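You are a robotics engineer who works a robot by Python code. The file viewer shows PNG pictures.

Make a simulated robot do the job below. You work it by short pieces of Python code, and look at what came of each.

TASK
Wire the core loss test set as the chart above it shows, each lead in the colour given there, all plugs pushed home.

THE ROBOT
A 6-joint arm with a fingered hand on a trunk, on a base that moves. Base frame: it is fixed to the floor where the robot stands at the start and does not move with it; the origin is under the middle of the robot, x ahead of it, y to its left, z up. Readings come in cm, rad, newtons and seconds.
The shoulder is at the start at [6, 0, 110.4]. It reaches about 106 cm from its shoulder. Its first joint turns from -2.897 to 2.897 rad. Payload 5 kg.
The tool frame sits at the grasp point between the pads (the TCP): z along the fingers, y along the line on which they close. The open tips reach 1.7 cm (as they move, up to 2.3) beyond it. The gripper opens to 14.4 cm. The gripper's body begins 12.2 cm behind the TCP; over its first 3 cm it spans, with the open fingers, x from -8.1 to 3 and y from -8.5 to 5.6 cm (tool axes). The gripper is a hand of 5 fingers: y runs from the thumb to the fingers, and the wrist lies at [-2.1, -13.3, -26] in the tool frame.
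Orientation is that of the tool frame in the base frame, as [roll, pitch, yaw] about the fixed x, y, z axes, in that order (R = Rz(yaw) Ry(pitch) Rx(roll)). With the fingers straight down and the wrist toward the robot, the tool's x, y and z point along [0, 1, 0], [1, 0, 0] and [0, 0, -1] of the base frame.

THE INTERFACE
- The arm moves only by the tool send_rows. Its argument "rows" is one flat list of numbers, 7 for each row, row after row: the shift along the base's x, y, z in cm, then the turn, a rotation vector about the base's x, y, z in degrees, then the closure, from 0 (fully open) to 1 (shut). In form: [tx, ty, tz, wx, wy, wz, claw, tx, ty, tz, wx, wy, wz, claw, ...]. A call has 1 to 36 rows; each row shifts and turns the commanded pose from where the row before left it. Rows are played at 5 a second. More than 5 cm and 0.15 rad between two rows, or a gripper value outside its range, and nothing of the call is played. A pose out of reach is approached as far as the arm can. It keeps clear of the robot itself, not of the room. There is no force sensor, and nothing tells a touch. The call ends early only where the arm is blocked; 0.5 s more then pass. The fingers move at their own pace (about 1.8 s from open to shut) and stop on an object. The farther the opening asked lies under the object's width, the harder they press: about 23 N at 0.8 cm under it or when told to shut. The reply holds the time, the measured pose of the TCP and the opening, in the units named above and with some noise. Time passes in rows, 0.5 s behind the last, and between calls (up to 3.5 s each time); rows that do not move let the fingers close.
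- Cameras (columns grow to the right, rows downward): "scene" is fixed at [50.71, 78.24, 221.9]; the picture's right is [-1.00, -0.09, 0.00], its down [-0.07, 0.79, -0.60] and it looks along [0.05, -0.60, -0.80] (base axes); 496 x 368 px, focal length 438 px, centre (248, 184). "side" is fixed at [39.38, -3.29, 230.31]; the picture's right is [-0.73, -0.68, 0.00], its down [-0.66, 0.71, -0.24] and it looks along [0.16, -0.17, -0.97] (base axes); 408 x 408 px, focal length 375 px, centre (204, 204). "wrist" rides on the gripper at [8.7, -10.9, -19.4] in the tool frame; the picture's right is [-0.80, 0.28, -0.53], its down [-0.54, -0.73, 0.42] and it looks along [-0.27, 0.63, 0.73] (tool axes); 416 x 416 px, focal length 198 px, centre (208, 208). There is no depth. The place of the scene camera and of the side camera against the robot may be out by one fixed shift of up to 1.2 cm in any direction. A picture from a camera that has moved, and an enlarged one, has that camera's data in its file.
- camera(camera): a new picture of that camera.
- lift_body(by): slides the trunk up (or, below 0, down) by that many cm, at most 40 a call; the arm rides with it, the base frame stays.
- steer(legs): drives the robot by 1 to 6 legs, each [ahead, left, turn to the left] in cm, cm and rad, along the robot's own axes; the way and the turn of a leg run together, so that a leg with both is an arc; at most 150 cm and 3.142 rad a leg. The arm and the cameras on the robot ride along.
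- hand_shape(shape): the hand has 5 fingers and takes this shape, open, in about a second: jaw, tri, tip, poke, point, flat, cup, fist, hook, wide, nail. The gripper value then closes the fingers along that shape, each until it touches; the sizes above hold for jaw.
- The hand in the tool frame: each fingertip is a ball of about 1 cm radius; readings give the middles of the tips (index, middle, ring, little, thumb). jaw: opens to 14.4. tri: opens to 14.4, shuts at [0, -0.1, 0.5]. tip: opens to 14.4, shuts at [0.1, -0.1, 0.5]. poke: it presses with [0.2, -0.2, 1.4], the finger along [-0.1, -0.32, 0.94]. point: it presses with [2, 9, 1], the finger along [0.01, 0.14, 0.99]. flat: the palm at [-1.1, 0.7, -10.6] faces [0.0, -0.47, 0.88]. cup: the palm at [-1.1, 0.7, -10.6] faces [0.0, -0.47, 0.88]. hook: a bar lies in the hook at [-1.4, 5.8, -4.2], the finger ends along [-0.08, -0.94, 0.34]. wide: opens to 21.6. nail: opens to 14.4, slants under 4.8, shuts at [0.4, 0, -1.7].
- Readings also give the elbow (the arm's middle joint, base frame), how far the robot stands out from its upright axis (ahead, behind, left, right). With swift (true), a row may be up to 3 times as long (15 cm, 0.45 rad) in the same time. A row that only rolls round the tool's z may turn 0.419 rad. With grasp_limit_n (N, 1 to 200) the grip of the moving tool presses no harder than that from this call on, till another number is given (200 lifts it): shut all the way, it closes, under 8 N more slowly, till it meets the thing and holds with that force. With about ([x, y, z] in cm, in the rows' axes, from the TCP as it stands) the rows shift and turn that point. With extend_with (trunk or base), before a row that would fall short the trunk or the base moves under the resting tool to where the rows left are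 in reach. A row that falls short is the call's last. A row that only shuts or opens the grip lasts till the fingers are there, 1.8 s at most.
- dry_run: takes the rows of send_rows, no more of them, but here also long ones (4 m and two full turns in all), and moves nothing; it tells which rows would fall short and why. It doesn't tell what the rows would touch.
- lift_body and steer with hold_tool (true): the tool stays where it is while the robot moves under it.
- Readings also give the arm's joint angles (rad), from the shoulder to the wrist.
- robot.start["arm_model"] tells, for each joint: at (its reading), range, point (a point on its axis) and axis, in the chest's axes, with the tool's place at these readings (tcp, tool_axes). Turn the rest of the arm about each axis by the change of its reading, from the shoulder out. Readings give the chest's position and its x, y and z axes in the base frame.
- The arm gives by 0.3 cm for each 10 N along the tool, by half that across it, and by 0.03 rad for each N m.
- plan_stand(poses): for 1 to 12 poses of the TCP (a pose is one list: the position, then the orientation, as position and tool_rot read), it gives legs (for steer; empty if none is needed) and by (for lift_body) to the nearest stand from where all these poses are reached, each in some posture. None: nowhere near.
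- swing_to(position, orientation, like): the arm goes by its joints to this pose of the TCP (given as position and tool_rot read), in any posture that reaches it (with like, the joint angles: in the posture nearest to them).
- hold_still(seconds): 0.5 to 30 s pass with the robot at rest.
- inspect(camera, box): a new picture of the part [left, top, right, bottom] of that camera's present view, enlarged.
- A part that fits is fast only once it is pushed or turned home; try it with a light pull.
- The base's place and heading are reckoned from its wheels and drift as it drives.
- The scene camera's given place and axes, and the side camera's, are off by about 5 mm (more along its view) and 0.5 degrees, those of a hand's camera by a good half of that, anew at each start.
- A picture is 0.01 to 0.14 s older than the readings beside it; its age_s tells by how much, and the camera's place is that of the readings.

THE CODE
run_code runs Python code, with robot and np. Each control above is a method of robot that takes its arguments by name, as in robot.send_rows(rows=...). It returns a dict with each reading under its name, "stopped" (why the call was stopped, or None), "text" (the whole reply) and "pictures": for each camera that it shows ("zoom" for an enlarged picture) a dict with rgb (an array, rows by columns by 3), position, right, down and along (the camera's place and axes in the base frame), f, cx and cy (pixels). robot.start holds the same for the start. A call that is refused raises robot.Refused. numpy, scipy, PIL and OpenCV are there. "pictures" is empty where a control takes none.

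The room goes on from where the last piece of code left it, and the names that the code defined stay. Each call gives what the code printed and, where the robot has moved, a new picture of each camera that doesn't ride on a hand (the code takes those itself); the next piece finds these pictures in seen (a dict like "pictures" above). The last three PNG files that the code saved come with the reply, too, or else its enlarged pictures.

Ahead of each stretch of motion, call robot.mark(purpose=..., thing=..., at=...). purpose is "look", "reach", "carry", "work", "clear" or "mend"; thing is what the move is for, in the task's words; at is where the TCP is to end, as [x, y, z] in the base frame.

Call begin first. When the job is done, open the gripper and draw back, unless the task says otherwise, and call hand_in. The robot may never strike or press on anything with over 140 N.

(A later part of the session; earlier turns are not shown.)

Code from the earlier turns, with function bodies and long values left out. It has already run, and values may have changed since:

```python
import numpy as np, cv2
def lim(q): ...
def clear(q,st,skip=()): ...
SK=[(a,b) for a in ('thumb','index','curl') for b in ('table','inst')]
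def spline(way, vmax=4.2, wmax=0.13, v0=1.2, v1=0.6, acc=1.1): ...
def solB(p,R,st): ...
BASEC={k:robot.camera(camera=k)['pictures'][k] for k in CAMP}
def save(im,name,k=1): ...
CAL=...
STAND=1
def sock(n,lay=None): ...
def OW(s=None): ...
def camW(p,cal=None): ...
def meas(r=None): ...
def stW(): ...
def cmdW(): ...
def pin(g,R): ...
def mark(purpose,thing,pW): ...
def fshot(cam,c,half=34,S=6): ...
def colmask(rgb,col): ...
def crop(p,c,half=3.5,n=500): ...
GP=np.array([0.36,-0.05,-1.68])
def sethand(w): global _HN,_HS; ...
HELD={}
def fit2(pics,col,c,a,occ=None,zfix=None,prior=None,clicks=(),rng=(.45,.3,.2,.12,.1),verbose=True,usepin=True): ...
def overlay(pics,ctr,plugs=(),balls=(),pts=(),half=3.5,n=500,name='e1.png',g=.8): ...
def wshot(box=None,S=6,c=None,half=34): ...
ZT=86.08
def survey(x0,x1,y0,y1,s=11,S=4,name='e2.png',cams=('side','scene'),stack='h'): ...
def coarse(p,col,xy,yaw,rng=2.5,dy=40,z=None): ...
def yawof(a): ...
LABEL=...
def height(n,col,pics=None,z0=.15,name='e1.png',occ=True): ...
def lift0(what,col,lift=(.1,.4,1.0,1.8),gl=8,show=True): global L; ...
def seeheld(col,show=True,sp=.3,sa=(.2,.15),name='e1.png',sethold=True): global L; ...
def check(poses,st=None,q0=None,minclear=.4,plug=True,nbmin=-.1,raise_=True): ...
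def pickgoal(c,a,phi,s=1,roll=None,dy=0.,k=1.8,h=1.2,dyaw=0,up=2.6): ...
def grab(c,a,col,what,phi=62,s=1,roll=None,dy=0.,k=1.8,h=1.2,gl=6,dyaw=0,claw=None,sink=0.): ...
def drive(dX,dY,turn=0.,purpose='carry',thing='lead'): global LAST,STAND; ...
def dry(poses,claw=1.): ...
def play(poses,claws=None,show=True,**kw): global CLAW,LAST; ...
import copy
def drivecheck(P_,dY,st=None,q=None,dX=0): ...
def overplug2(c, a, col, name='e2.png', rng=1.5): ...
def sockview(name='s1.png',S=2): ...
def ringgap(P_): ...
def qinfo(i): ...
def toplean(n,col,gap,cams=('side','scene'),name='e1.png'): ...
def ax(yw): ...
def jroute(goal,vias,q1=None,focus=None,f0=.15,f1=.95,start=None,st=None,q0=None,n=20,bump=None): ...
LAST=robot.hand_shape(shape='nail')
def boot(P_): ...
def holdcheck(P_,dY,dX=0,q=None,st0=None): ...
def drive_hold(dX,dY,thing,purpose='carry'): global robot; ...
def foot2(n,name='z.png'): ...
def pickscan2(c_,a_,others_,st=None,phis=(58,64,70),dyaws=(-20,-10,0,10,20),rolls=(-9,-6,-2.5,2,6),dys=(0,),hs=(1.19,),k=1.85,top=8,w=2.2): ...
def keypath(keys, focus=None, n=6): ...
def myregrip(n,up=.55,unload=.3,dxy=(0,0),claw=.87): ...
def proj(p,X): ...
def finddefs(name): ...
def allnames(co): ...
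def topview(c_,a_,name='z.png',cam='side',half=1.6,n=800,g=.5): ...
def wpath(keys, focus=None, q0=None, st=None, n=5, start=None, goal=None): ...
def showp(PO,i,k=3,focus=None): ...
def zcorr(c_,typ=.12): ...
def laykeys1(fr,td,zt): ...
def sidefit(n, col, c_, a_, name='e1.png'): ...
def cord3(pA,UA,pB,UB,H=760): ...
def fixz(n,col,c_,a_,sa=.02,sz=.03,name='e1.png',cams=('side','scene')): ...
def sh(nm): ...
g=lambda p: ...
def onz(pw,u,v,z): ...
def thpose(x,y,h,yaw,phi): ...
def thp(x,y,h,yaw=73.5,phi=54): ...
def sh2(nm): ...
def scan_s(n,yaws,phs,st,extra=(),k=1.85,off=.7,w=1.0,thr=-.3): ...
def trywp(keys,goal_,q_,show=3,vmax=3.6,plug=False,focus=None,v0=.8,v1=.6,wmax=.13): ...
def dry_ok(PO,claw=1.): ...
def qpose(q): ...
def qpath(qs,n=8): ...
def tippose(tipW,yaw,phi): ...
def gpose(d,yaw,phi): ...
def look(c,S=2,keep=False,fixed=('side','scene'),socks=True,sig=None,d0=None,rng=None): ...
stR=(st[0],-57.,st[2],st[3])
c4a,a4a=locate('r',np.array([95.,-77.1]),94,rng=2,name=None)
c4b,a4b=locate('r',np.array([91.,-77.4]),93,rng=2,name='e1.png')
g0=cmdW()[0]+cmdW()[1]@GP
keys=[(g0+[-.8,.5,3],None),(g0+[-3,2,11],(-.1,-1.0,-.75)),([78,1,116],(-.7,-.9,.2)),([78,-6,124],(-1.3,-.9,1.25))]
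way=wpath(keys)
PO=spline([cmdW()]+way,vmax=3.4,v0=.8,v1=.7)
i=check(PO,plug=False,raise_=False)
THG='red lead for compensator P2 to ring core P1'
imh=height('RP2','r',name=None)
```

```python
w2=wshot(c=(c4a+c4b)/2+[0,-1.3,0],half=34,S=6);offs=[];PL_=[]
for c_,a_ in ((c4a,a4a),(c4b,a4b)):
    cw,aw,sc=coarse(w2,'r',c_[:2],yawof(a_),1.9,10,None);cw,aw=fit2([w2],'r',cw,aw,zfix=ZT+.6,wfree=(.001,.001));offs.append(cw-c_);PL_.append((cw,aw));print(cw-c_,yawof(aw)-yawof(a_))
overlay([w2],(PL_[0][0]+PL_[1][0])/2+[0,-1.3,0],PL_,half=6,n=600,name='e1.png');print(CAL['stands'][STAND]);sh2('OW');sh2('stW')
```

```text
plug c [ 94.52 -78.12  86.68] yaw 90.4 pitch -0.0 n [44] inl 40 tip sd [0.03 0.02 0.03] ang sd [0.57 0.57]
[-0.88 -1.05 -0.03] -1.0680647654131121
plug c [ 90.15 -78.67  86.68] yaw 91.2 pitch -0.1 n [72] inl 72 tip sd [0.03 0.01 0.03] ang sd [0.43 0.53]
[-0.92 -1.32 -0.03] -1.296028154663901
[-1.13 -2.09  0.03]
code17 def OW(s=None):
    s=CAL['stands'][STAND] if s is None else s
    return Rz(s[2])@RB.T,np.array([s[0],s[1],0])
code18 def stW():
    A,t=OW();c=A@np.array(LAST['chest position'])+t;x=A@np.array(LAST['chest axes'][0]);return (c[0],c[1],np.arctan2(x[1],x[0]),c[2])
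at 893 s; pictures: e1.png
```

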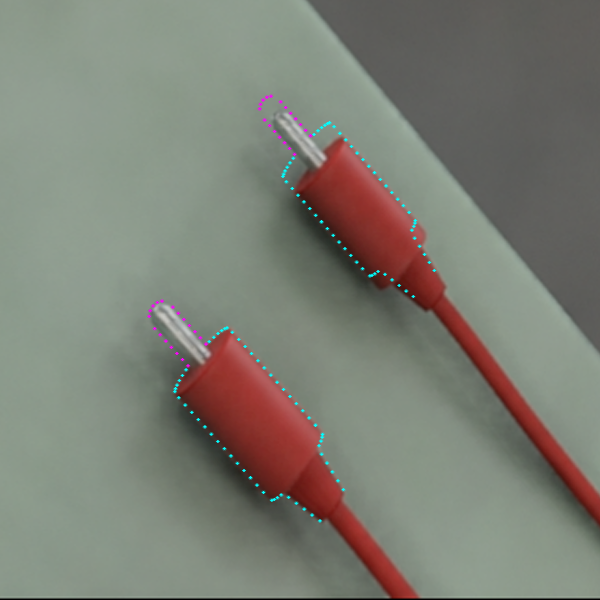

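```python
def restand(dth,ptW,target):
    # turn the stand by dth, then shift so that the point now at ptW comes to target
    A,t=OW();pb=A.T@(np.asarray(ptW)-t);s=CAL['stands'][STAND].copy();s[2]+=dth;A2,t2=OW(s);d=np.asarray(target)-(A2@pb+t2);s[:2]+=d[:2];CAL['stands'][STAND]=s;print('stand',np.round(stW(),3))
restand(np.radians(.8),c4b+[-.9,-1.35,0],c4b)
st=stW();sethand(1.9)
o=pickscan2(c4b,a4b,[(c4a,a4a)],phis=(55,),dyaws=(-14,-10,-6),rolls=(-7,),dys=(0.1,),k=1.95,w=1.9,top=3)
goal=pickgoal(c4b,a4b,55,1,-7,.1,1.95,1.22,-10,up=3.0)[0];gg_=goal[0]+goal[1]@GP;qg=[.83,1.1,1.15,-1.55,-.98,2.15]
keys=[([83,-73.5,114],(-1.45,-.95,1.65)),(gg_+[-1.5,.8,9],(-1.58,-1.0,2.1))]
PO,i=trywp(keys,goal,qg,show=2,vmax=3.4);dry(PO)
```

```text
stand [ 10.56 -55.21   0.22 116.82]
(-0.02, 55, -14, -7, 0.1, 1.19, '0.3 thumb-redC', 'nb 0.13 index', 'lim 0.84 man 7', array([ 0.82,  1.15,  1.12, -1.55, -0.9 ,  2.16]))
(-0.1, 55, -10, -7, 0.1, 1.19, '0.7 thumb-redC', 'nb 0.00 index', 'lim 0.78 man 7', array([ 0.82,  1.2 ,  1.03, -1.6 , -0.98,  2.22]))
(-0.15, 55, -6, -7, 0.1, 1.19, '1.0 thumb-redC', 'nb -0.09 index', 'lim 0.72 man 6', array([ 0.83,  1.25,  0.92, -1.64, -1.07,  2.29]))
n 14 lim 0.59 man 7.1 jump 0.11 clear 2.2 thumb-redC@13 seated 35.5 plug 9.0
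[ 78. -68. 123.] (117, 30, -32) [ 0.77  0.09  1.97 -1.32 -0.9   1.29] 22.2 thumb-card
[ 81. -71. 119.] (109, 22, -29) [ 0.79  0.26  1.84 -1.39 -0.93  1.48] 23.8 thumb-card
[ 84. -74. 113.] (102, 13, -25) [ 0.81  0.46  1.67 -1.46 -0.95  1.68] 22.4 thumb-redB
[ 86. -76. 107.] (96, 5, -20) [ 0.82  0.66  1.48 -1.52 -0.98  1.88] 17.5 thumb-redC
[ 89. -78. 101.] (91, -1, -15) [ 0.83  0.86  1.3  -1.57 -1.    2.06] 11.9 thumb-redC
[ 90. -79.  95.] (87, -6, -11) [ 0.83  1.02  1.15 -1.6  -1.    2.19] 6.3 thumb-redC
[ 91. -79.  91.] (85, -9, -8) [ 0.82  1.12  1.08 -1.62 -0.99  2.25] 3.0 thumb-redC
every row is in reach
fingertips at the last pose, as now bent (base frame): [[63.7, -104.4, 90.3], [59.1, -106.8, 93.2], [57.6, -108.9, 92.7], [56.6, -110.5, 92.6], [59.7, -102.6, 89.9]]
at 893 s; pictures: scene, side
```

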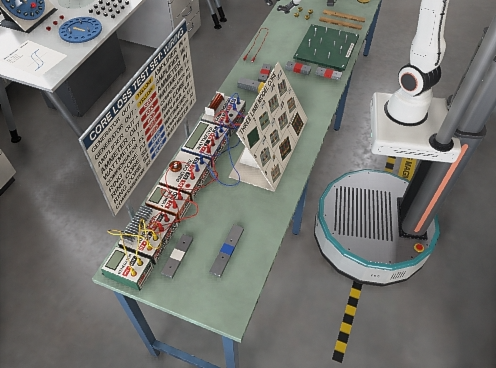

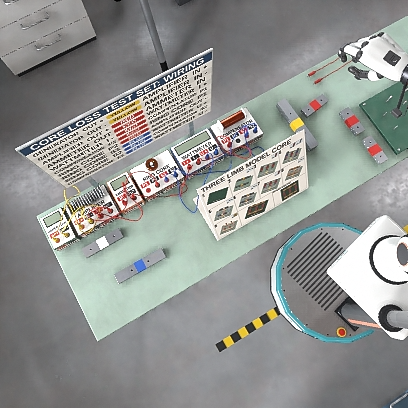

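```python
dry_ok(PO);mark('reach',THG,PO[-1][0]);play(PO,[.845]*4+[.868]*(len(PO)-4))
c,a=overplug2(c4b,a4b,'r');sethand(1.9)
```

```text
every row is in reach
fingertips at the last pose, as now bent (base frame): [[63.7, -104.4, 90.3], [59.1, -106.8, 93.2], [57.6, -108.9, 92.7], [56.6, -110.5, 92.6], [59.7, -102.6, 89.9]]
t 896.4 pinch [ 91.48 -79.05  90.08] err [ 0.44  0.27 -0.24] [ 0.47 -0.2   0.34] w 1.78 tips [0.44, 2.02, -1.56] [0.34, -2.11, -1.83] q [ 0.82  1.16  1.04 -1.62 -1.    2.27] z 116.87
plug c [ 90.81 -77.11  86.68] yaw 91.8 pitch 0.2 n [36] inl 36 tip sd [0.02 0.01 0.03] ang sd [0.4  0.53]
offset [-0.26  0.24 -0.02] dyaw -0.6
at 896 s; pictures: scene, side, e2.png
```

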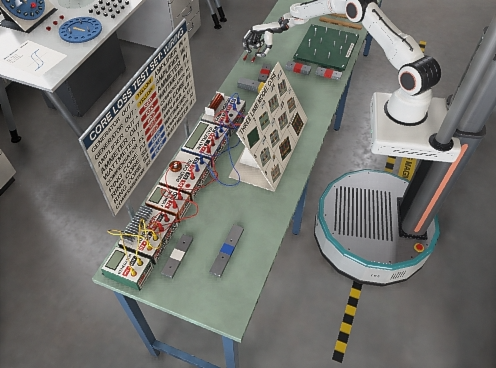

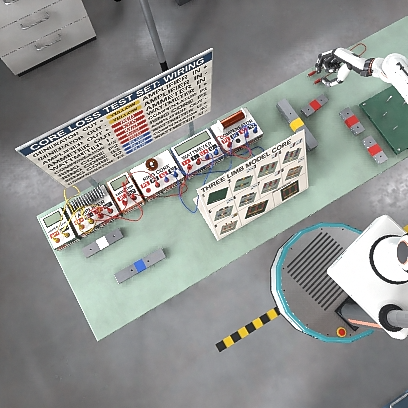

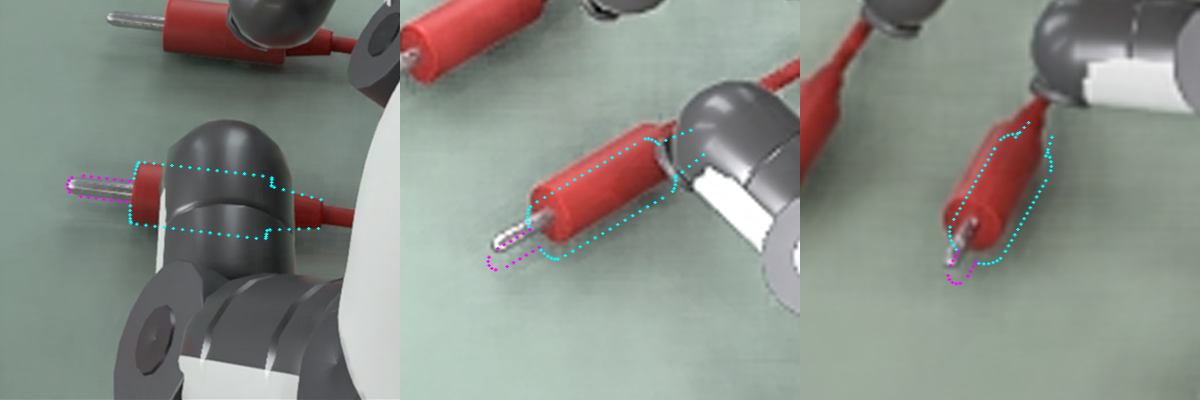

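```python
c2=zcorr(c,typ=.05);print(c2)
_sh=sethand
w_=grab(c2,a,'r',THG,phi=55,s=1,roll=-7,dy=.1,k=1.95,h=1.19,gl=6,dyaw=-10,claw=.868)
lift0(THG,'r')
```

```text
z shift 0.29
[ 90.63 -77.16  86.97]
clear (np.float64(0.3), 'thumb', 'redC', 2) lim 0.79
t 898.8 pinch [ 90.77 -78.94  87.32] err [ 0.17  0.18 -0.23] [ 0.42 -0.11  0.37] w 0.66 tips [0.55, 1.14, -1.56] [0.39, -1.57, -1.97] q [ 0.82  1.18  1.06 -1.58 -0.98  2.2 ] z 116.86
t 900.1 pinch [ 90.82 -78.91  89.22] err [ 0.22  0.22 -0.13] [ 0.42 -0.11  0.37] w 0.54 tips [0.55, 1.14, -1.56] [0.47, -1.44, -1.75] q [ 0.82  1.15  1.08 -1.59 -0.98  2.23] z 116.86
plug c [ 90.9  -77.27  88.74] yaw 87.7 pitch -1.5 n [60, 50, 41] inl 145 tip sd [0.03 0.03 0.05] ang sd [0.47 0.69]
in hand: front [ 1.7  -0.29  0.04] phi 57.2 side -5.7 grip at -2.08 offset [-0.39 -0.04  0.6 ]
at 900 s; pictures: scene, side, e1.png
```

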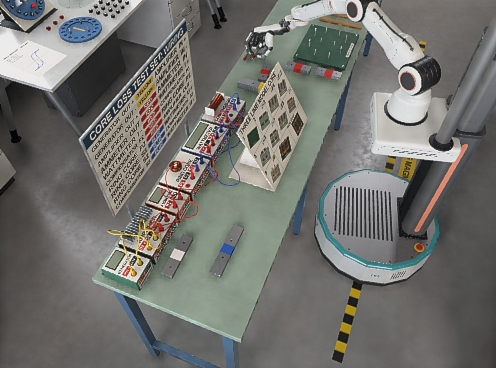

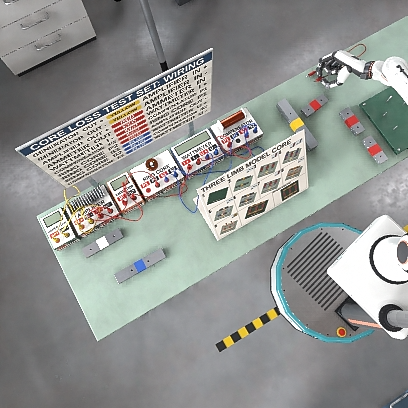

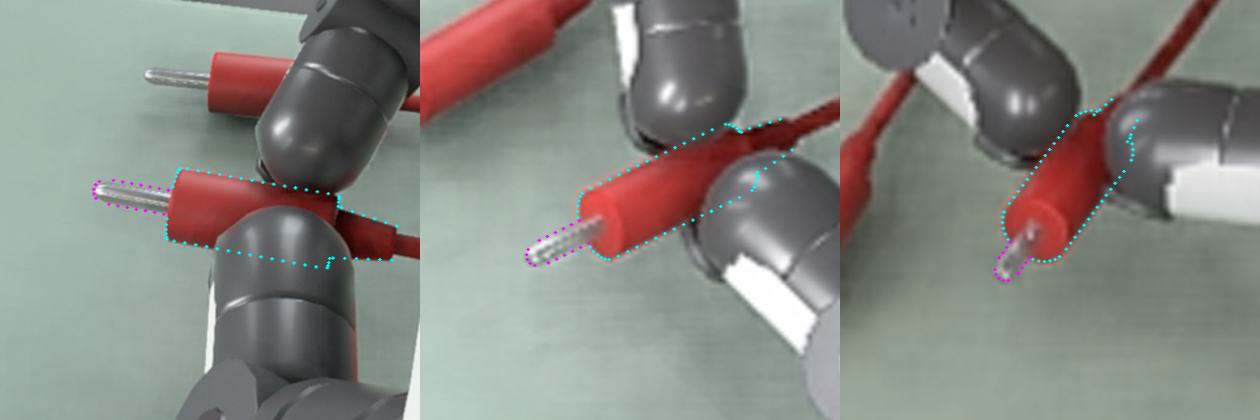

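```python
H0=copy.deepcopy(HELD);st=stW();stL=(11.,6.,st[2],st[3]);sethand(2.2)
for yw in (125,140,155):
    print('yaw',yw,'   y= 22 25 28 31 34 37');a_=np.array([np.cos(np.radians(yw)),np.sin(np.radians(yw)),0])
    for x in (47,49.5,52,54.5):
        o=[]
        for y in (22,25,28,31,34,37):
            c_=np.array([x,y,ZT+.6]);_,g_,R=pickgoal(c_,a_,61,1,-2.5,0.,1.9,1.2,0);P_=pin(g_,R);qq=solB(*P_,stL)
            if qq is None:o.append('   none         ');continue
            cl=clear(qq,stL,SK);o.append('%4.1f %-9s l%.2f'%(cl[0],cl[1]+'-'+cl[2],lim(qq)))
        print(x,' '.join(o),np.round(qq,1) if qq is not None else '')
HELD.update(H0);sethand(.6);ctf=HELD['ct'].copy();fr=cmdW()[0]+cmdW()[1]@ctf
dY=st[1]-stL[1]
keys=[(fr,87.7,-1.5),([90.3,-78.5,96],89,3),([89,-79,110],92,25),([86,-78,126],97,58),([79,-73,140],100,82),([66,-64,148],100,88),([54,-52,149],102,88),([49.5,31+dY,146],110,88)]
way=keypath(keys);PO=spline([cmdW()]+way,vmax=3.2,v0=.7,v1=.3,acc=.6);i=check(PO,raise_=False);showp(PO,i,3,ctf);dry(PO)
```

```text
yaw 125    y= 22 25 28 31 34 37
47  2.6 curl-bl   l0.01  2.6 curl-bl   l-0.00  2.6 curl-bl   l-0.01  2.6 curl-bl   l-0.00  2.6 curl-bl   l0.01  2.6 curl-bl   l0.03 [-0.1  0.5  2.5 -0.7 -0.9  1.1]
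49.5  0.7 curl-bl   l0.08  0.7 curl-bl   l0.07  0.7 curl-bl   l0.06  0.7 curl-bl   l0.06  0.7 curl-bl   l0.07  0.7 curl-bl   l0.09 [-0.1  0.5  2.5 -0.8 -0.8  1.1]
52  0.2 index-bl  l0.15  0.2 index-bl  l0.13  0.2 index-bl  l0.13  0.2 index-bl  l0.13  0.4 curl-bl   l0.14  0.4 curl-bl   l0.16 [-0.   0.5  2.4 -0.9 -0.8  1.2]
54.5 -1.0 index-bl  l0.22 -1.0 index-bl  l0.21 -1.0 index-bl  l0.20 -1.0 index-bl  l0.20 -0.5 index-bl  l0.21  0.1 curl-bl   l0.23 [-0.   0.5  2.3 -1.  -0.8  1.3]
yaw 140    y= 22 25 28 31 34 37
47  1.5 curl-bl   l0.16  1.5 curl-bl   l0.15  1.5 curl-bl   l0.15  1.5 curl-bl   l0.15  1.5 curl-bl   l0.16  1.5 curl-bl   l0.18 [-0.   0.5  2.4 -1.2 -0.9  1.3]
49.5  0.5 curl-bl   l0.23  0.5 curl-bl   l0.22  0.5 curl-bl   l0.22  0.5 curl-bl   l0.22  0.5 curl-bl   l0.23  0.5 curl-bl   l0.25 [-0.   0.5  2.3 -1.2 -0.9  1.3]
52  0.2 curl-bl   l0.31  0.2 curl-bl   l0.29  0.2 curl-bl   l0.29  0.2 curl-bl   l0.29  0.2 curl-bl   l0.30  0.2 curl-bl   l0.32 [-0.   0.6  2.2 -1.3 -0.9  1.4]
54.5 -0.9 index-bl  l0.38 -0.9 index-bl  l0.37 -0.9 index-bl  l0.37 -0.9 index-bl  l0.37  0.1 curl-bl   l0.38  0.1 curl-bl   l0.39 [ 0.   0.6  2.2 -1.3 -0.9  1.4]
yaw 155    y= 22 25 28 31 34 37
47  1.0 curl-bl   l0.31  1.0 curl-bl   l0.30  1.0 curl-bl   l0.30  1.0 curl-bl   l0.31  1.0 curl-bl   l0.32  1.5 curl-bl   l0.34 [-0.   0.6  2.2 -1.5 -1.   1.4]
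49.5  0.4 curl-bl   l0.38  0.4 curl-bl   l0.38  0.4 curl-bl   l0.38  0.4 curl-bl   l0.38  0.4 curl-bl   l0.39  0.4 curl-bl   l0.41 [-0.   0.6  2.2 -1.5 -1.   1.5]
52  0.1 curl-bl   l0.46  0.1 curl-bl   l0.45  0.1 curl-bl   l0.45  0.1 curl-bl   l0.46  0.1 curl-bl   l0.47  0.1 curl-bl   l0.49 [-0.   0.6  2.1 -1.6 -1.   1.5]
54.5 -0.7 index-bl  l0.54 -0.7 index-bl  l0.53 -0.7 index-bl  l0.53 -0.7 index-bl  l0.54  0.1 curl-bl   l0.55  0.1 curl-bl   l0.57 [ 0.   0.7  2.  -1.6 -1.   1.6]
n 42 lim -1.28 man 6.8 jump 0.15 clear 2.0 thumb-redC@0 seated 36.1 plug 2.4
[ 91. -77.  89.] (88, -1, -5) [ 0.82  1.13  1.07 -1.67 -0.97  2.3 ] 2.0 thumb-redC
[ 90. -78.  95.] (89, 2, 0) [ 0.81  1.05  1.02 -1.9  -1.03  2.56] 8.1 thumb-redC
[ 90. -79. 104.] (91, 14, 0) [ 0.77  0.83  1.11 -2.13 -0.97  2.63] 17.2 thumb-redC
[ 89. -79. 113.] (93, 30, 0) [ 0.69  0.62  1.18 -2.46 -0.88  2.72] 26.2 thumb-redC
[ 87. -78. 122.] (96, 49, 0) [ 0.59  0.42  1.26 -2.85 -0.8   2.83] 28.8 cam-card
[ 85. -77. 130.] (98, 66, 0) [ 0.48  0.25  1.35 -3.24 -0.77  2.96] 29.7 cam-card
[ 81. -74. 138.] (100, 79, 0) [ 0.36  0.07  1.47 -3.56 -0.8   3.11] 31.4 cam-card
[ 75. -70. 144.] (100, 85, 0) [ 0.23 -0.1   1.55 -3.68 -0.94  3.22] 33.9 upper-table
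[ 68. -65. 148.] (100, 88, 0) [ 0.07 -0.27  1.63 -3.72 -1.15  3.34] 33.9 upper-table
[ 60. -60. 149.] (100, 88, 0) [-0.18 -0.41  1.72 -3.74 -1.42  3.53] 33.9 upper-table
[ 54. -52. 149.] (102, 88, 0) [-0.52 -0.46  1.75 -3.71 -1.77  3.81] 33.9 upper-table
[ 51. -44. 148.] (105, 88, 0) [-0.8  -0.36  1.69 -3.63 -2.05  4.08] 33.9 upper-table
[ 50. -36. 147.] (108, 88, 0) [-0.95 -0.24  1.62 -3.58 -2.15  4.22] 33.9 upper-table
[ 50. -32. 146.] (109, 88, 0) [-1.01 -0.16  1.57 -3.57 -2.17  4.27] 33.9 upper-table
would fall short: row 7, 8, 9, 10, 11, 12, 13, 14, 15, 16, 17, 18, 19, 20, 21 (row 7: joint 4 at its end (1 is at the shoulder); short by 1.0 cm and 0.052 rad; another posture of the arm reaches the last pose; with extend_with the robot looks for a place from which the rows are in reach)
fingertips at the last pose, as now bent (base frame): [[40.2, -42.9, 147.9], [38.0, -38.9, 152.6], [37.5, -39.
at 900 s; pictures: scene, side
```

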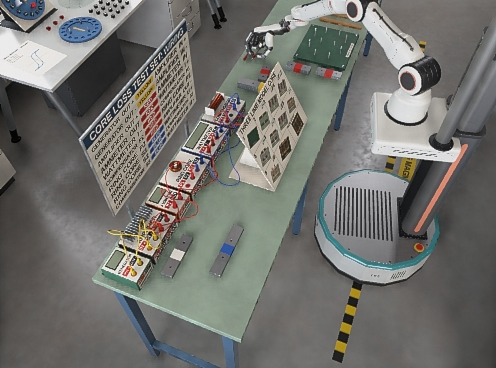

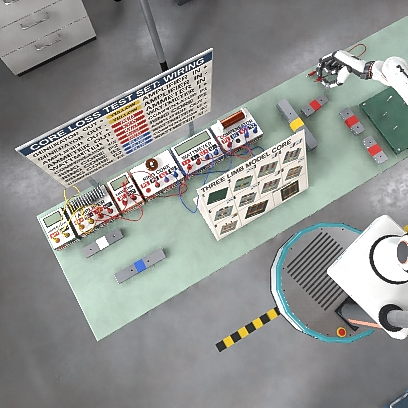

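```python
sethand(2.2);so=sock('RP1')
for hd in (121,125,129,133,137):
    o=[]
    for d in (35,38,41,44):
        a_=np.array([np.cos(np.radians(hd)),np.sin(np.radians(hd)),0]);c_=np.r_[(so+d*a_)[:2],ZT+.6];best=(-9,)
        for ph in (58,64):
          for dw in (-12,0,12):
            _,g_,R=pickgoal(c_,a_,ph,1,-2.5,0.,1.9,1.2,dw);P_=pin(g_,R);qq=solB(*P_,stL)
            if qq is None:continue
            cl=clear(qq,stL,SK);sc=min(cl[0],lim(qq)*10)-abs(dw)*.02
            if sc>best[0]:best=(sc,cl[1]+'-'+cl[2],ph,dw,lim(qq))
        o.append('(%.0f,%.0f) %4.1f %-9s %d %3d l%.2f'%(c_[0],c_[1],*best) if len(best)>1 else 'none')
    print(hd,' | '.join(o))
HELD.update(H0);sethand(.6)
keys=[([90,-78.5,95.5],(-1.5,-.95,2.1)),([88.5,-79,104],(-.9,-.75,1.35)),([87,-78.5,112],(.1,-.6,.2)),([85.5,-77.5,121],(1.2,-.7,-.9)),([83,-75.5,132],(2.0,-.95,-1.6)),([77,-71,142],(2.35,-1.3,-1.8))]
way=wpath(keys,focus=ctf);PO=spline([cmdW()]+way,vmax=3.2,v0=.7,v1=.3,acc=.6);i=check(PO,raise_=False);showp(PO,i,2,ctf);dry(PO)
```

```text
121 (65,37) -0.9 thumb-bl  58  12 l0.67 | (64,39)  0.2 thumb-bl  64 -12 l0.37 | (62,42)  2.1 curl-bl   64 -12 l0.36 | (61,45)  3.4 curl-bl   64   0 l0.43
125 (63,36) -1.2 thumb-bl  58   0 l0.50 | (62,38) -0.9 thumb-bl  64   0 l0.43 | (60,40)  0.8 thumb-bl  64   0 l0.40 | (58,43)  2.0 thumb-bl  64  12 l0.48
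129 (61,34) -1.3 thumb-bl  64   0 l0.44 | (59,36) -1.2 thumb-bl  64   0 l0.39 | (58,39)  0.4 curl-bl   64   0 l0.35 | (56,41)  0.8 curl-bl   64  12 l0.44
133 (59,33) -1.3 thumb-bl  64   0 l0.42 | (57,35) -0.1 thumb-bl  64   0 l0.37 | (55,37)  0.4 curl-bl   64   0 l0.32 | (53,39)  0.4 curl-bl   64  12 l0.39
137 (58,31) -1.2 index-bl  58   0 l0.46 | (56,33) -1.0 index-bl  64  12 l0.47 | (53,35)  0.4 curl-bl   64   0 l0.29 | (51,37)  0.7 curl-bl   64   0 l0.24
n 26 lim 0.51 man 6.5 jump 0.36 clear 2.3 thumb-redC@0 seated 32.3 plug 2.9
[ 91. -77.  90.] (87, -1, -8) [ 0.83  1.11  1.12 -1.59 -0.97  2.21] 2.3 thumb-redC
[ 90. -78.  93.] (86, -1, -10) [ 0.84  1.03  1.2  -1.55 -0.96  2.16] 5.5 thumb-redC
[ 90. -79.  99.] (83, 2, -17) [ 0.85  0.86  1.41 -1.36 -0.9   1.92] 10.3 thumb-redC
[ 89. -79. 103.] (77, 9, -26) [ 0.82  0.65  1.69 -0.96 -0.77  1.42] 14.4 thumb-redC
[ 88. -79. 107.] (75, 18, -32) [ 0.74  0.48  1.88 -0.5  -0.67  0.88] 18.2 thumb-redC
[ 87. -79. 112.] (75, 28, -36) [ 0.63  0.34  1.99  0.05 -0.6   0.25] 14.5 cam-card
[ 86. -78. 117.] (74, 37, -37) [ 0.49  0.24  2.01  0.73 -0.64 -0.45] 12.5 cam-card
[ 85. -77. 123.] (69, 43, -35) [ 0.37  0.17  1.91  1.35 -0.73 -1.04] 15.5 cam-card
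[ 84. -76. 129.] (64, 46, -31) [ 0.3   0.13  1.77  1.81 -0.86 -1.45] 21.5 cam-card
[ 82. -75. 134.] (59, 47, -28) [ 0.26  0.1   1.64  2.09 -1.01 -1.66] 27.6 cam-card
[ 80. -73. 138.] (57, 47, -26) [ 0.22  0.07  1.56  2.25 -1.14 -1.75] 30.0 cam-chart
[ 78. -72. 140.] (56, 48, -25) [ 0.19  0.04  1.53  2.32 -1.23 -1.79] 30.8 cam-chart
[ 77. -71. 142.] (56, 49, -25) [ 0.17  0.02  1.51  2.35 -1.29 -1.8 ] 31.3 cam-chart
every row is in reach
fingertips at the last pose, as now bent (base frame): [[51.0, -91.5, 144.2], [49.1, -87.3, 148.9], [46.9, -87.4, 150.3], [45.5, -87.3, 151.4], [49.7, -89.5, 143.1]]
at 900 s; pictures: scene, side
```

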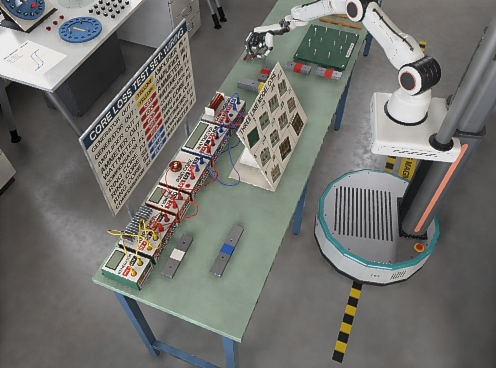

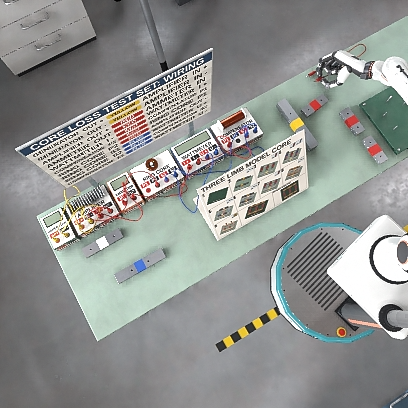

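```python
sethand(2.2)
for yw in (100,112,124):
    print('yaw',yw,'   y= 34 37 40 43 46');a_=np.array([np.cos(np.radians(yw)),np.sin(np.radians(yw)),0])
    for x in (61,63.5,66,68.5):
        o=[]
        for y in (34,37,40,43,46):
            c_=np.array([x,y,ZT+.6]);_,g_,R=pickgoal(c_,a_,61,1,-2.5,0.,1.9,1.2,0);P_=pin(g_,R);qq=solB(*P_,stL)
            if qq is None:o.append('   none         ');continue
            cl=clear(qq,stL,SK);o.append('%4.1f %-9s l%.2f'%(cl[0],cl[1]+'-'+cl[2],lim(qq)))
        print(x,' '.join(o),np.round(qq,1) if qq is not None else '')
HELD.update(H0);sethand(.6)
```

```text
yaw 100    y= 34 37 40 43 46
61 -1.3 thumb-bl  l0.17 -0.5 thumb-bl  l0.20  0.1 curl-bl   l0.23  0.3 curl-bl   l0.27  2.4 curl-bl   l0.31 [-0.3  0.6  2.3 -0.1 -0.6  1. ]
63.5 -1.3 thumb-bl  l0.24 -0.9 thumb-bl  l0.26  1.2 thumb-bl  l0.30  1.9 curl-bl   l0.33  3.1 curl-bl   l0.38 [-0.3  0.6  2.2 -0.2 -0.6  1. ]
66 -1.0 thumb-bl  l0.31 -0.9 thumb-bl  l0.34  1.0 index-wh  l0.37  1.4 index-wh  l0.40  1.6 curl-wh   l0.44 [-0.3  0.6  2.1 -0.2 -0.5  1. ]
68.5 -0.7 index-wh  l0.39 -0.7 index-wh  l0.41 -0.7 index-wh  l0.44  0.5 curl-wh   l0.47  0.5 curl-wh   l0.51 [-0.2  0.7  2.1 -0.3 -0.5  1.1]
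yaw 112    y= 34 37 40 43 46
61 -1.3 thumb-bl  l0.27 -1.1 thumb-bl  l0.29  0.7 curl-bl   l0.32  1.4 curl-bl   l0.35  3.1 curl-bl   l0.39 [-0.2  0.6  2.2 -0.6 -0.6  1.2]
63.5 -1.2 thumb-bl  l0.35 -1.1 thumb-bl  l0.36  0.5 thumb-bl  l0.39  2.6 curl-wh   l0.42  2.6 curl-wh   l0.46 [-0.2  0.6  2.1 -0.6 -0.6  1.2]
66 -0.9 thumb-bl  l0.42 -0.9 thumb-bl  l0.44  0.5 thumb-bl  l0.46  0.8 curl-wh   l0.49  0.8 curl-wh   l0.53 [-0.2  0.7  2.  -0.7 -0.6  1.3]
68.5 -0.7 index-wh  l0.50 -0.7 index-wh  l0.52 -0.7 index-wh  l0.54  0.3 curl-wh   l0.57  0.3 curl-wh   l0.61 [-0.2  0.7  2.  -0.8 -0.5  1.4]
yaw 124    y= 34 37 40 43 46
61 -1.3 thumb-bl  l0.40 -1.1 thumb-bl  l0.41 -0.1 thumb-bl  l0.43  2.2 thumb-bl  l0.46  3.6 curl-wh   l0.50 [-0.2  0.7  2.1 -1.  -0.7  1.4]
63.5 -1.1 thumb-bl  l0.47 -1.1 thumb-bl  l0.49 -0.1 thumb-bl  l0.51  1.4 curl-wh   l0.54  1.4 curl-wh   l0.57 [-0.2  0.7  2.  -1.1 -0.7  1.5]
66 -0.5 thumb-bl  l0.55 -0.5 thumb-bl  l0.57  0.2 thumb-bl  l0.59  0.5 curl-wh   l0.62  0.5 curl-wh   l0.65 [-0.1  0.7  1.9 -1.1 -0.7  1.6]
68.5 -0.7 index-wh  l0.63 -0.7 index-wh  l0.65 -0.5 index-wh  l0.67  0.2 curl-wh   l0.70  0.3 curl-wh   l0.73 [-0.1  0.8  1.8 -1.2 -0.7  1.6]
at 900 s; pictures: none, as the robot has not moved
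```

```python
sethand(.6)
keys=[([90,-78.5,95.5],(-1.5,-.95,2.1)),([89,-79.5,104],(-.9,-.78,1.35)),([88,-79.5,112],(.1,-.66,.2)),([87.5,-78.5,121],(1.2,-.78,-.9)),([86,-76.5,132],(1.95,-1.0,-1.55)),([81,-72.5,142],(2.3,-1.3,-1.85)),([68,-65,148],(2.5,-1.85,-1.9)),([56,-57,149],(2.6,-2.25,-1.8)),([52,-46,148],(2.64,-2.35,-1.8))]
way=wpath(keys,focus=ctf);PO=spline([cmdW()]+way,vmax=3.2,v0=.7,v1=.3,acc=.6);i=check(PO,raise_=False);showp(PO,i,2,ctf);dry(PO)
print(drivecheck(PO[-1],61.5,q=i['qs'][-1]))
```

```text
n 39 lim 0.22 man 7.1 jump 0.34 clear 2.3 thumb-redC@0 seated 31.0 plug 2.9
[ 91. -77.  90.] (87, -1, -8) [ 0.83  1.11  1.12 -1.59 -0.97  2.21] 2.3 thumb-redC
[ 90. -78.  93.] (86, -1, -10) [ 0.84  1.02  1.2  -1.55 -0.96  2.15] 5.6 thumb-redC
[ 90. -79.  99.] (83, 2, -18) [ 0.86  0.85  1.41 -1.33 -0.9   1.89] 10.7 thumb-redC
[ 89. -79. 104.] (78, 9, -27) [ 0.82  0.66  1.68 -0.93 -0.79  1.39] 14.7 thumb-redC
[ 88. -79. 108.] (76, 18, -34) [ 0.75  0.5   1.86 -0.47 -0.71  0.84] 18.3 thumb-redC
[ 88. -80. 112.] (76, 28, -38) [ 0.64  0.38  1.96  0.06 -0.66  0.25] 14.8 cam-card
[ 88. -79. 116.] (76, 37, -39) [ 0.5   0.29  1.97  0.68 -0.7  -0.39] 12.4 cam-card
[ 87. -78. 122.] (70, 44, -37) [ 0.36  0.25  1.86  1.31 -0.8  -1.  ] 15.0 cam-card
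[ 87. -77. 128.] (63, 46, -33) [ 0.29  0.22  1.69  1.76 -0.92 -1.39] 21.4 cam-card
[ 85. -76. 134.] (60, 48, -30) [ 0.25  0.2   1.53  2.05 -1.06 -1.64] 27.2 cam-chart
[ 83. -74. 140.] (59, 51, -27) [ 0.2   0.17  1.42  2.23 -1.21 -1.81] 27.8 cam-chart
[ 79. -71. 144.] (57, 55, -24) [ 0.13  0.12  1.36  2.36 -1.41 -1.87] 29.2 cam-chart
[ 74. -68. 146.] (57, 60, -21) [ 0.05  0.07  1.35  2.44 -1.63 -1.89] 31.1 cam-chart
[ 68. -65. 148.] (58, 67, -17) [-0.06  0.02  1.37  2.5  -1.84 -1.9 ] 33.4 cam-chart
[ 63. -62. 149.] (60, 73, -14) [-0.18 -0.06  1.46  2.55 -2.04 -1.86] 33.9 upper-table
[ 57. -59. 149.] (65, 77, -13) [-0.34 -0.16  1.58  2.59 -2.21 -1.81] 33.9 upper-table
[ 54. -54. 149.] (74, 79, -11) [-0.52 -0.22  1.67  2.62 -2.3  -1.8 ] 33.9 upper-table
[ 53. -50. 149.] (81, 80, -10) [-0.66 -0.24  1.71  2.63 -2.34 -1.8 ] 33.9 upper-table
[ 52. -47. 148.] (85, 80, -9) [-0.73 -0.24  1.72  2.64 -2.35 -1.8 ] 33.9 upper-table
[ 52. -46. 148.] (87, 80, -9) [-0.77 -0.23  1.72  2.64 -2.35 -1.8 ] 33.9 upper-table
every row is in reach
fingertips at the last pose, as now bent (base frame): [[37.3, -58.6, 150.0], [36.5, -53.4, 153.8], [35.5, -53.2, 156.2], [34.9, -53.1, 157.9], [34.9, -57.5, 149.5]]
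(np.float64(33.942414091874106), 'upper', 'table', np.float64(0.0))
at 900 s; pictures: scene, side
```

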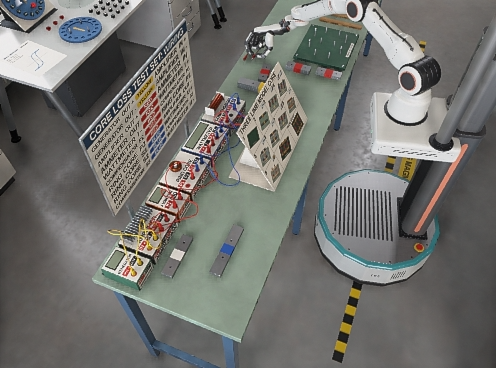

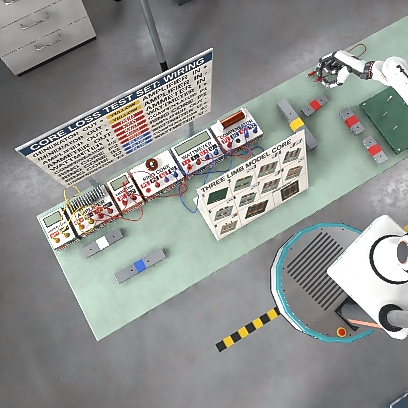

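```python
keys=[([90,-78.5,95.5],(-1.5,-.95,2.1)),([89.3,-79.5,104],(-.9,-.78,1.35)),([88.6,-80,112],(.1,-.66,.2)),([88.3,-79.5,121],(1.2,-.78,-.9)),([87.6,-78.5,132],(1.95,-1.0,-1.55)),([85.3,-76,141],(2.25,-1.25,-1.82)),([79,-71.5,146],(2.38,-1.48,-1.9))]
way=wpath(keys,focus=ctf);PO=spline([cmdW()]+way,vmax=3.0,v0=.7,v1=.4,acc=.6);i=check(PO);dry_ok(PO)
mark('carry',THG,PO[-1][0]);play(PO,1.0,grasp_limit_n=10)
fr=cmdW()[0]+cmdW()[1]@ctf
P_s=survey(66,100,-100,-50,s=15,S=5)
r_=seeheld('r')
```

```text
n 28 lim 0.48 man 7.2 jump 0.34 clear 2.3 thumb-redC@0 seated 31.0 plug 2.9
every row is in reach
fingertips at the last pose, as now bent (base frame): [[53.0, -92.5, 148.3], [51.9, -87.9, 152.8], [49.9, -87.7, 154.5], [48.5, -87.5, 155.7], [51.6, -90.4, 147.2]]
t 906.2 pinch [ 78.59 -71.04 147.76] err [ 0.44  0.18 -0.26] [ 0.43 -0.15  0.17] w 0.39 tips [0.47, 1.14, -1.58] [0.42, -1.37, -1.82] q [ 0.14  0.18  1.24  2.39 -1.47 -1.91] z 116.81
plug c [ 79.31 -71.21 146.26] yaw 17.8 pitch 43.9 n [61, 0, 0] inl 53 tip sd [0.2  0.25 0.2 ] ang sd [1.11 0.41]
in hand: front [ 1.97 -0.1  -0.33] phi 66.7 side 1.5 grip at -2.01 offset [-0.23 -0.1   0.55]
at 914 s; pictures: scene, side, e2.png, e1.png
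```

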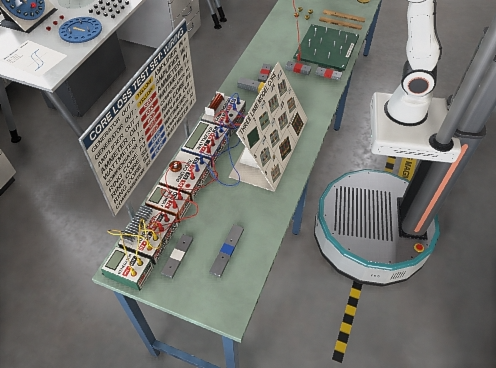

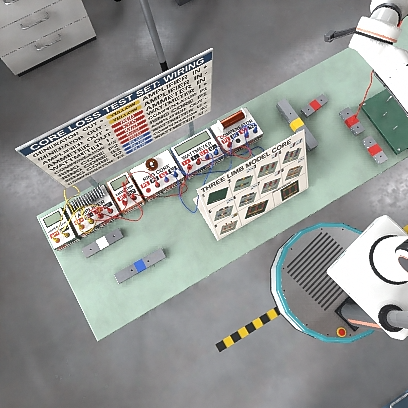

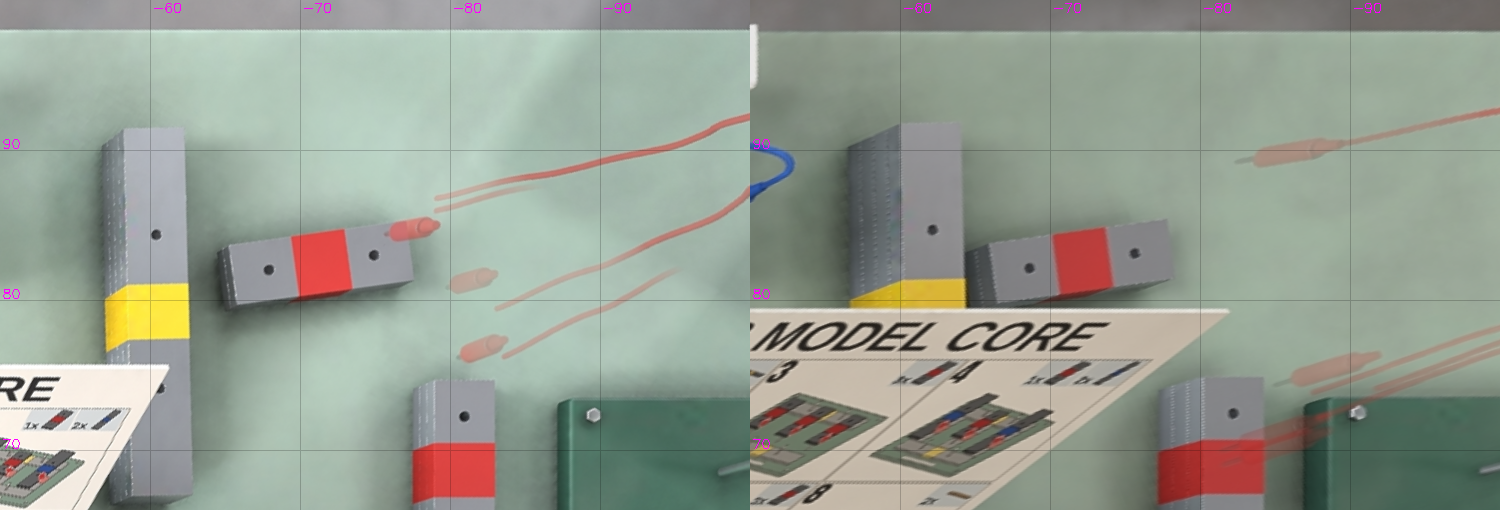

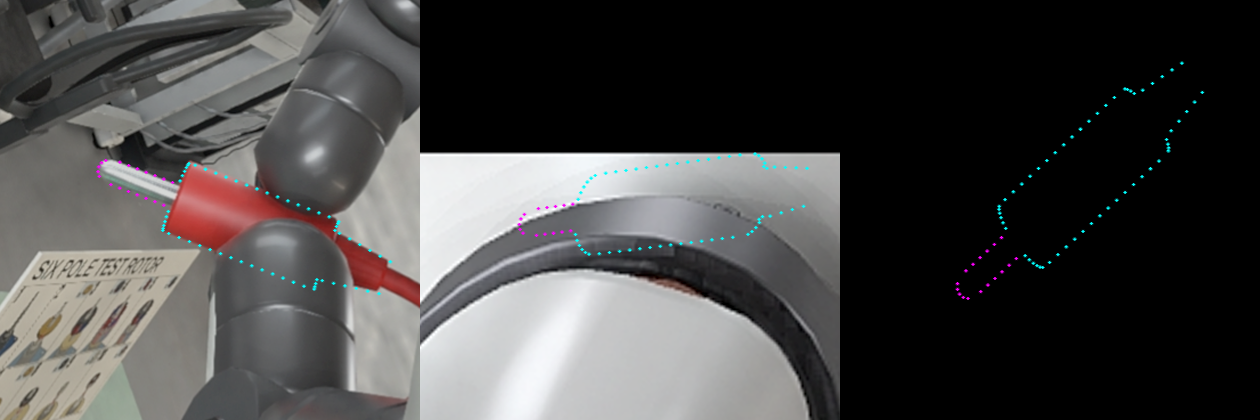

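```python
def swing(guess,n=8,cam='side',half=34):
    out=[];pw0=camW(dict(BASEC[cam],cam=cam))
    for j in range(n):
        p=fshot(cam,guess,half=half,S=3);pw=camW(p);m=(colmask(p['rgb'],'r')>.25).astype(np.uint8)
        out.append(p['rgb'])
    return out
ims=swing(np.array([77,-75,94.]));save(np.vstack([np.hstack(ims[:4]),np.hstack(ims[4:])]),'e1.png')
```

```text
at 922 s; pictures: e1.png
```

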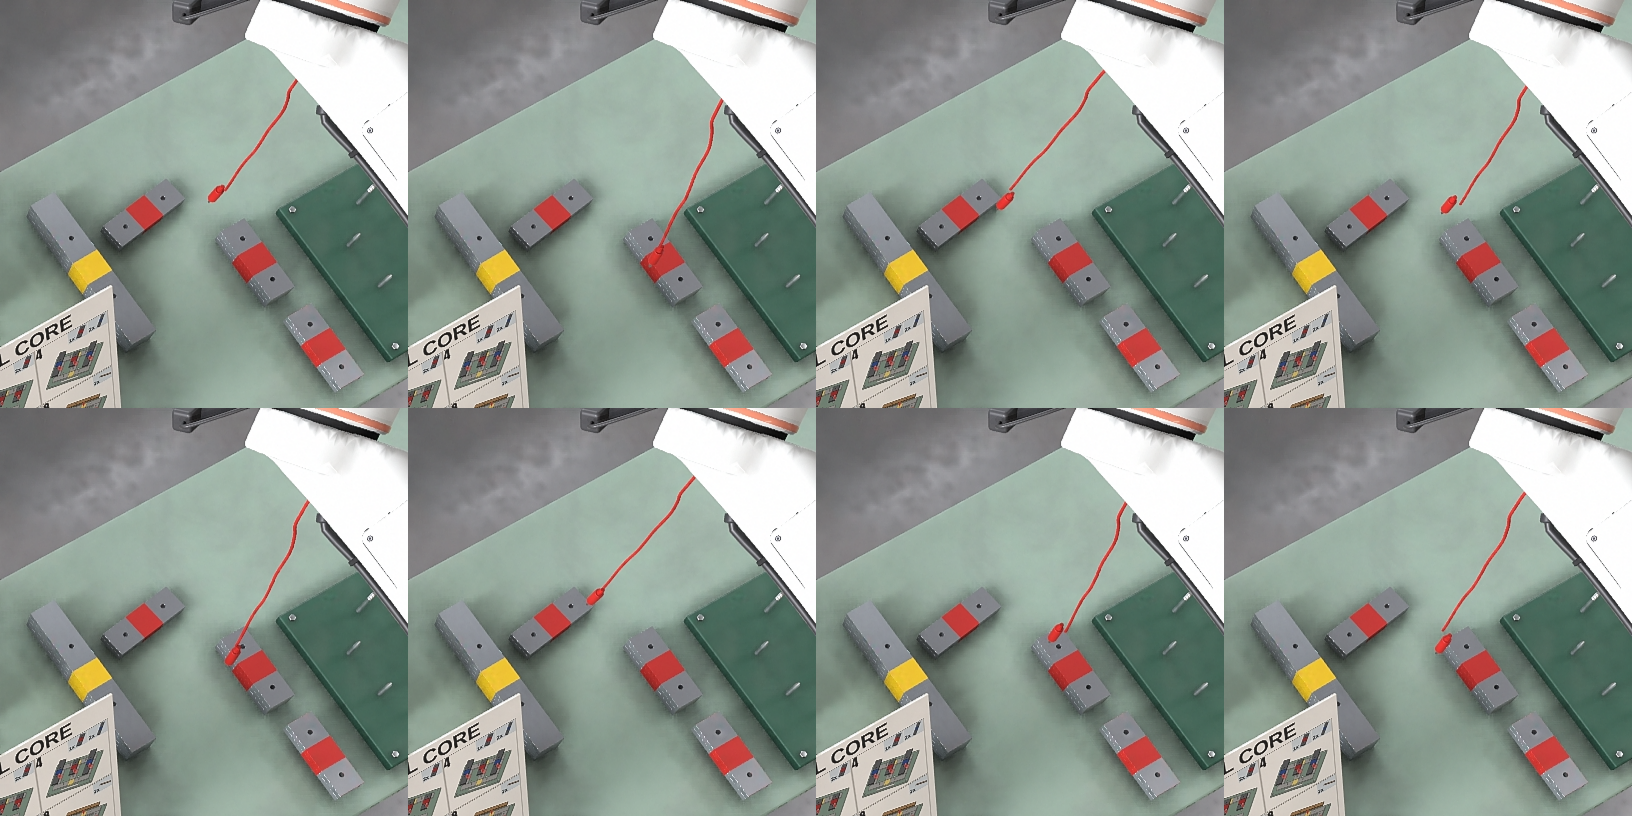

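```python
sethand(.5);ctf=HELD['ct'].copy()
keys=[([67,-66,148.5],(2.5,-1.9,-1.9)),([55,-58,149.5],(2.6,-2.32,-1.8)),([50,-47,149],(2.64,-2.48,-1.8))]
way=wpath(keys,focus=ctf);PO=spline([cmdW()]+way,vmax=2.6,v0=.25,v1=.25,acc=.35);i=check(PO);showp(PO,i,4,ctf);dry_ok(PO)
print(drivecheck(PO[-1],61.5,q=i['qs'][-1]))
mark('carry',THG,PO[-1][0]);play(PO,1.0,grasp_limit_n=10)
st=stW();r=drive(11-st[0],6-st[1],thing=THG)
sockview('s1.png')
```

```text
n 24 lim 0.22 man 9.0 jump 0.08 clear 29.6 cam-chart@0 seated 55.1 plug 38.5
[ 79. -71. 146.] (52, 44, -30) [ 0.13  0.17  1.25  2.38 -1.49 -1.9 ] 29.6 cam-chart
[ 74. -69. 147.] (52, 49, -28) [ 0.07  0.11  1.29  2.43 -1.65 -1.9 ] 31.0 cam-chart
[ 66. -65. 149.] (55, 60, -22) [-0.08 -0.    1.4   2.51 -1.94 -1.9 ] 34.0 upper-table
[ 57. -60. 149.] (62, 68, -20) [-0.3  -0.15  1.58  2.58 -2.25 -1.81] 34.0 upper-table
[ 52. -53. 149.] (77, 73, -17) [-0.59 -0.24  1.73  2.62 -2.41 -1.8 ] 34.0 upper-table
[ 50. -49. 149.] (86, 74, -15) [-0.76 -0.26  1.78  2.64 -2.47 -1.8 ] 34.0 upper-table
every row is in reach
fingertips at the last pose, as now bent (base frame): [[34.7, -59.0, 150.8], [34.6, -53.0, 154.1], [33.8, -52.5, 156.5], [33.4, -52.1, 158.2], [32.5, -57.9, 150.4]]
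(np.float64(33.9652507319032), 'upper', 'table', np.float64(0.0))
t 931.8 pinch [ 49.67 -45.97 150.86] err [ 0.06  0.26 -0.07] [0.38 0.25 0.  ] w 0.22 tips [0.5, 1.04, -1.5] [0.37, -1.51, -1.81] q [-0.79 -0.25  1.77  2.63 -2.46 -1.82] z 116.79
stopped None base [ 10.46   5.5    0.22 116.81]
t 935.7 pinch [ 49.83  14.57 150.8 ] err [ 0.05  0.46 -0.13] [ 0.41  0.29 -0.22] w 0.22 tips [0.5, 1.04, -1.5] [0.37, -1.51, -1.81] q [-0.79 -0.26  1.78  2.63 -2.46 -1.82] z 116.81
at 941 s; pictures: scene, side, s1.png
```

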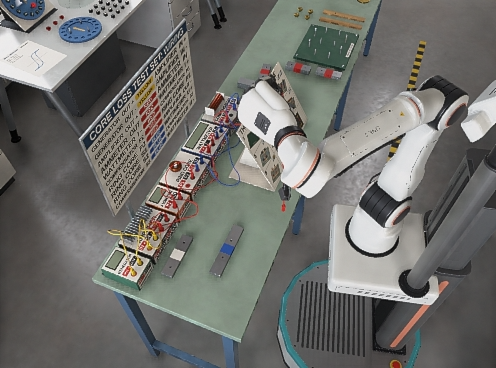

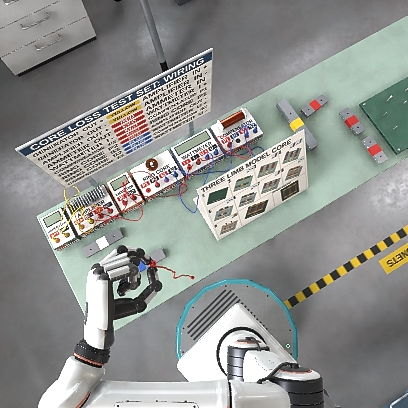

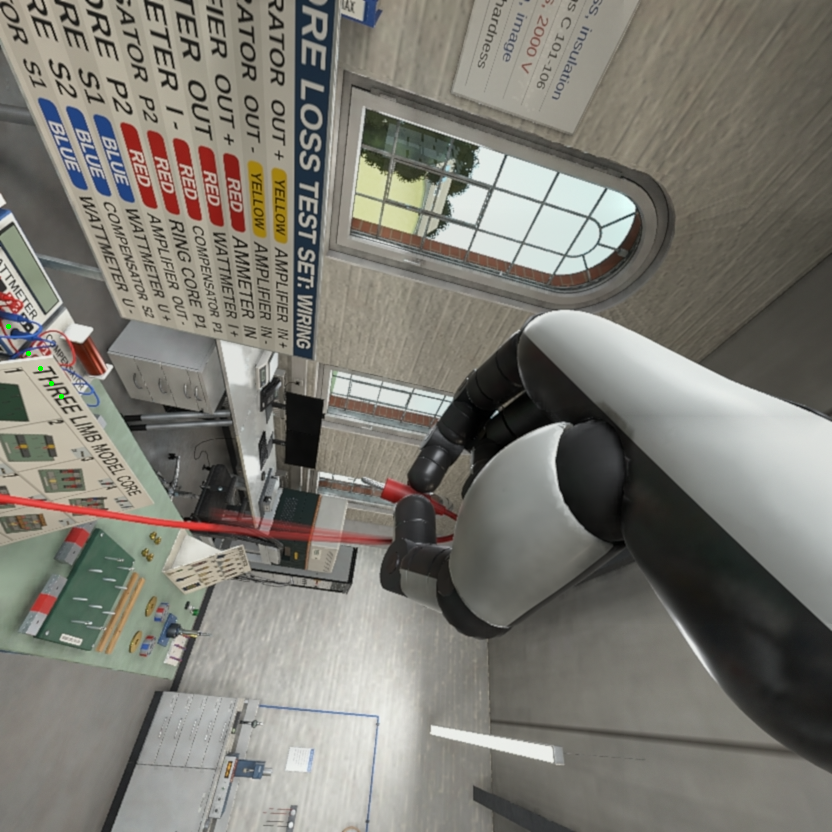

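```python
p,R=meas();cp=p+R@HELD['ct'];ap=R@HELD['at']
ps=fshot('side',cp,half=34,S=6);pS=fshot('scene',cp,half=34,S=6)
ft=np.array(LAST['fingertips']);overlay([ps,pS],cp-1.5*ap,[(cp,ap)],balls=[p+R@ft[0],p+R@ft[4]],half=6,n=700,g=.6,name='e1.png')
pw=camW(crop(ps,cp-1.5*ap,6,700));U=proj(pw,np.array([cp,cp+[1,0,0],cp+[0,1,0]]));print(U[0],U[1]-U[0],U[2]-U[0])
ims=swing(np.array([49,9,97.]),n=8);save(np.vstack([np.hstack(ims[:4]),np.hstack(ims[4:])]),'e2.png')
```

```text
[357.05 334.41] [-27.23 -49.7 ] [-50.39  29.17]
at 941 s; pictures: e1.png, e2.png
```

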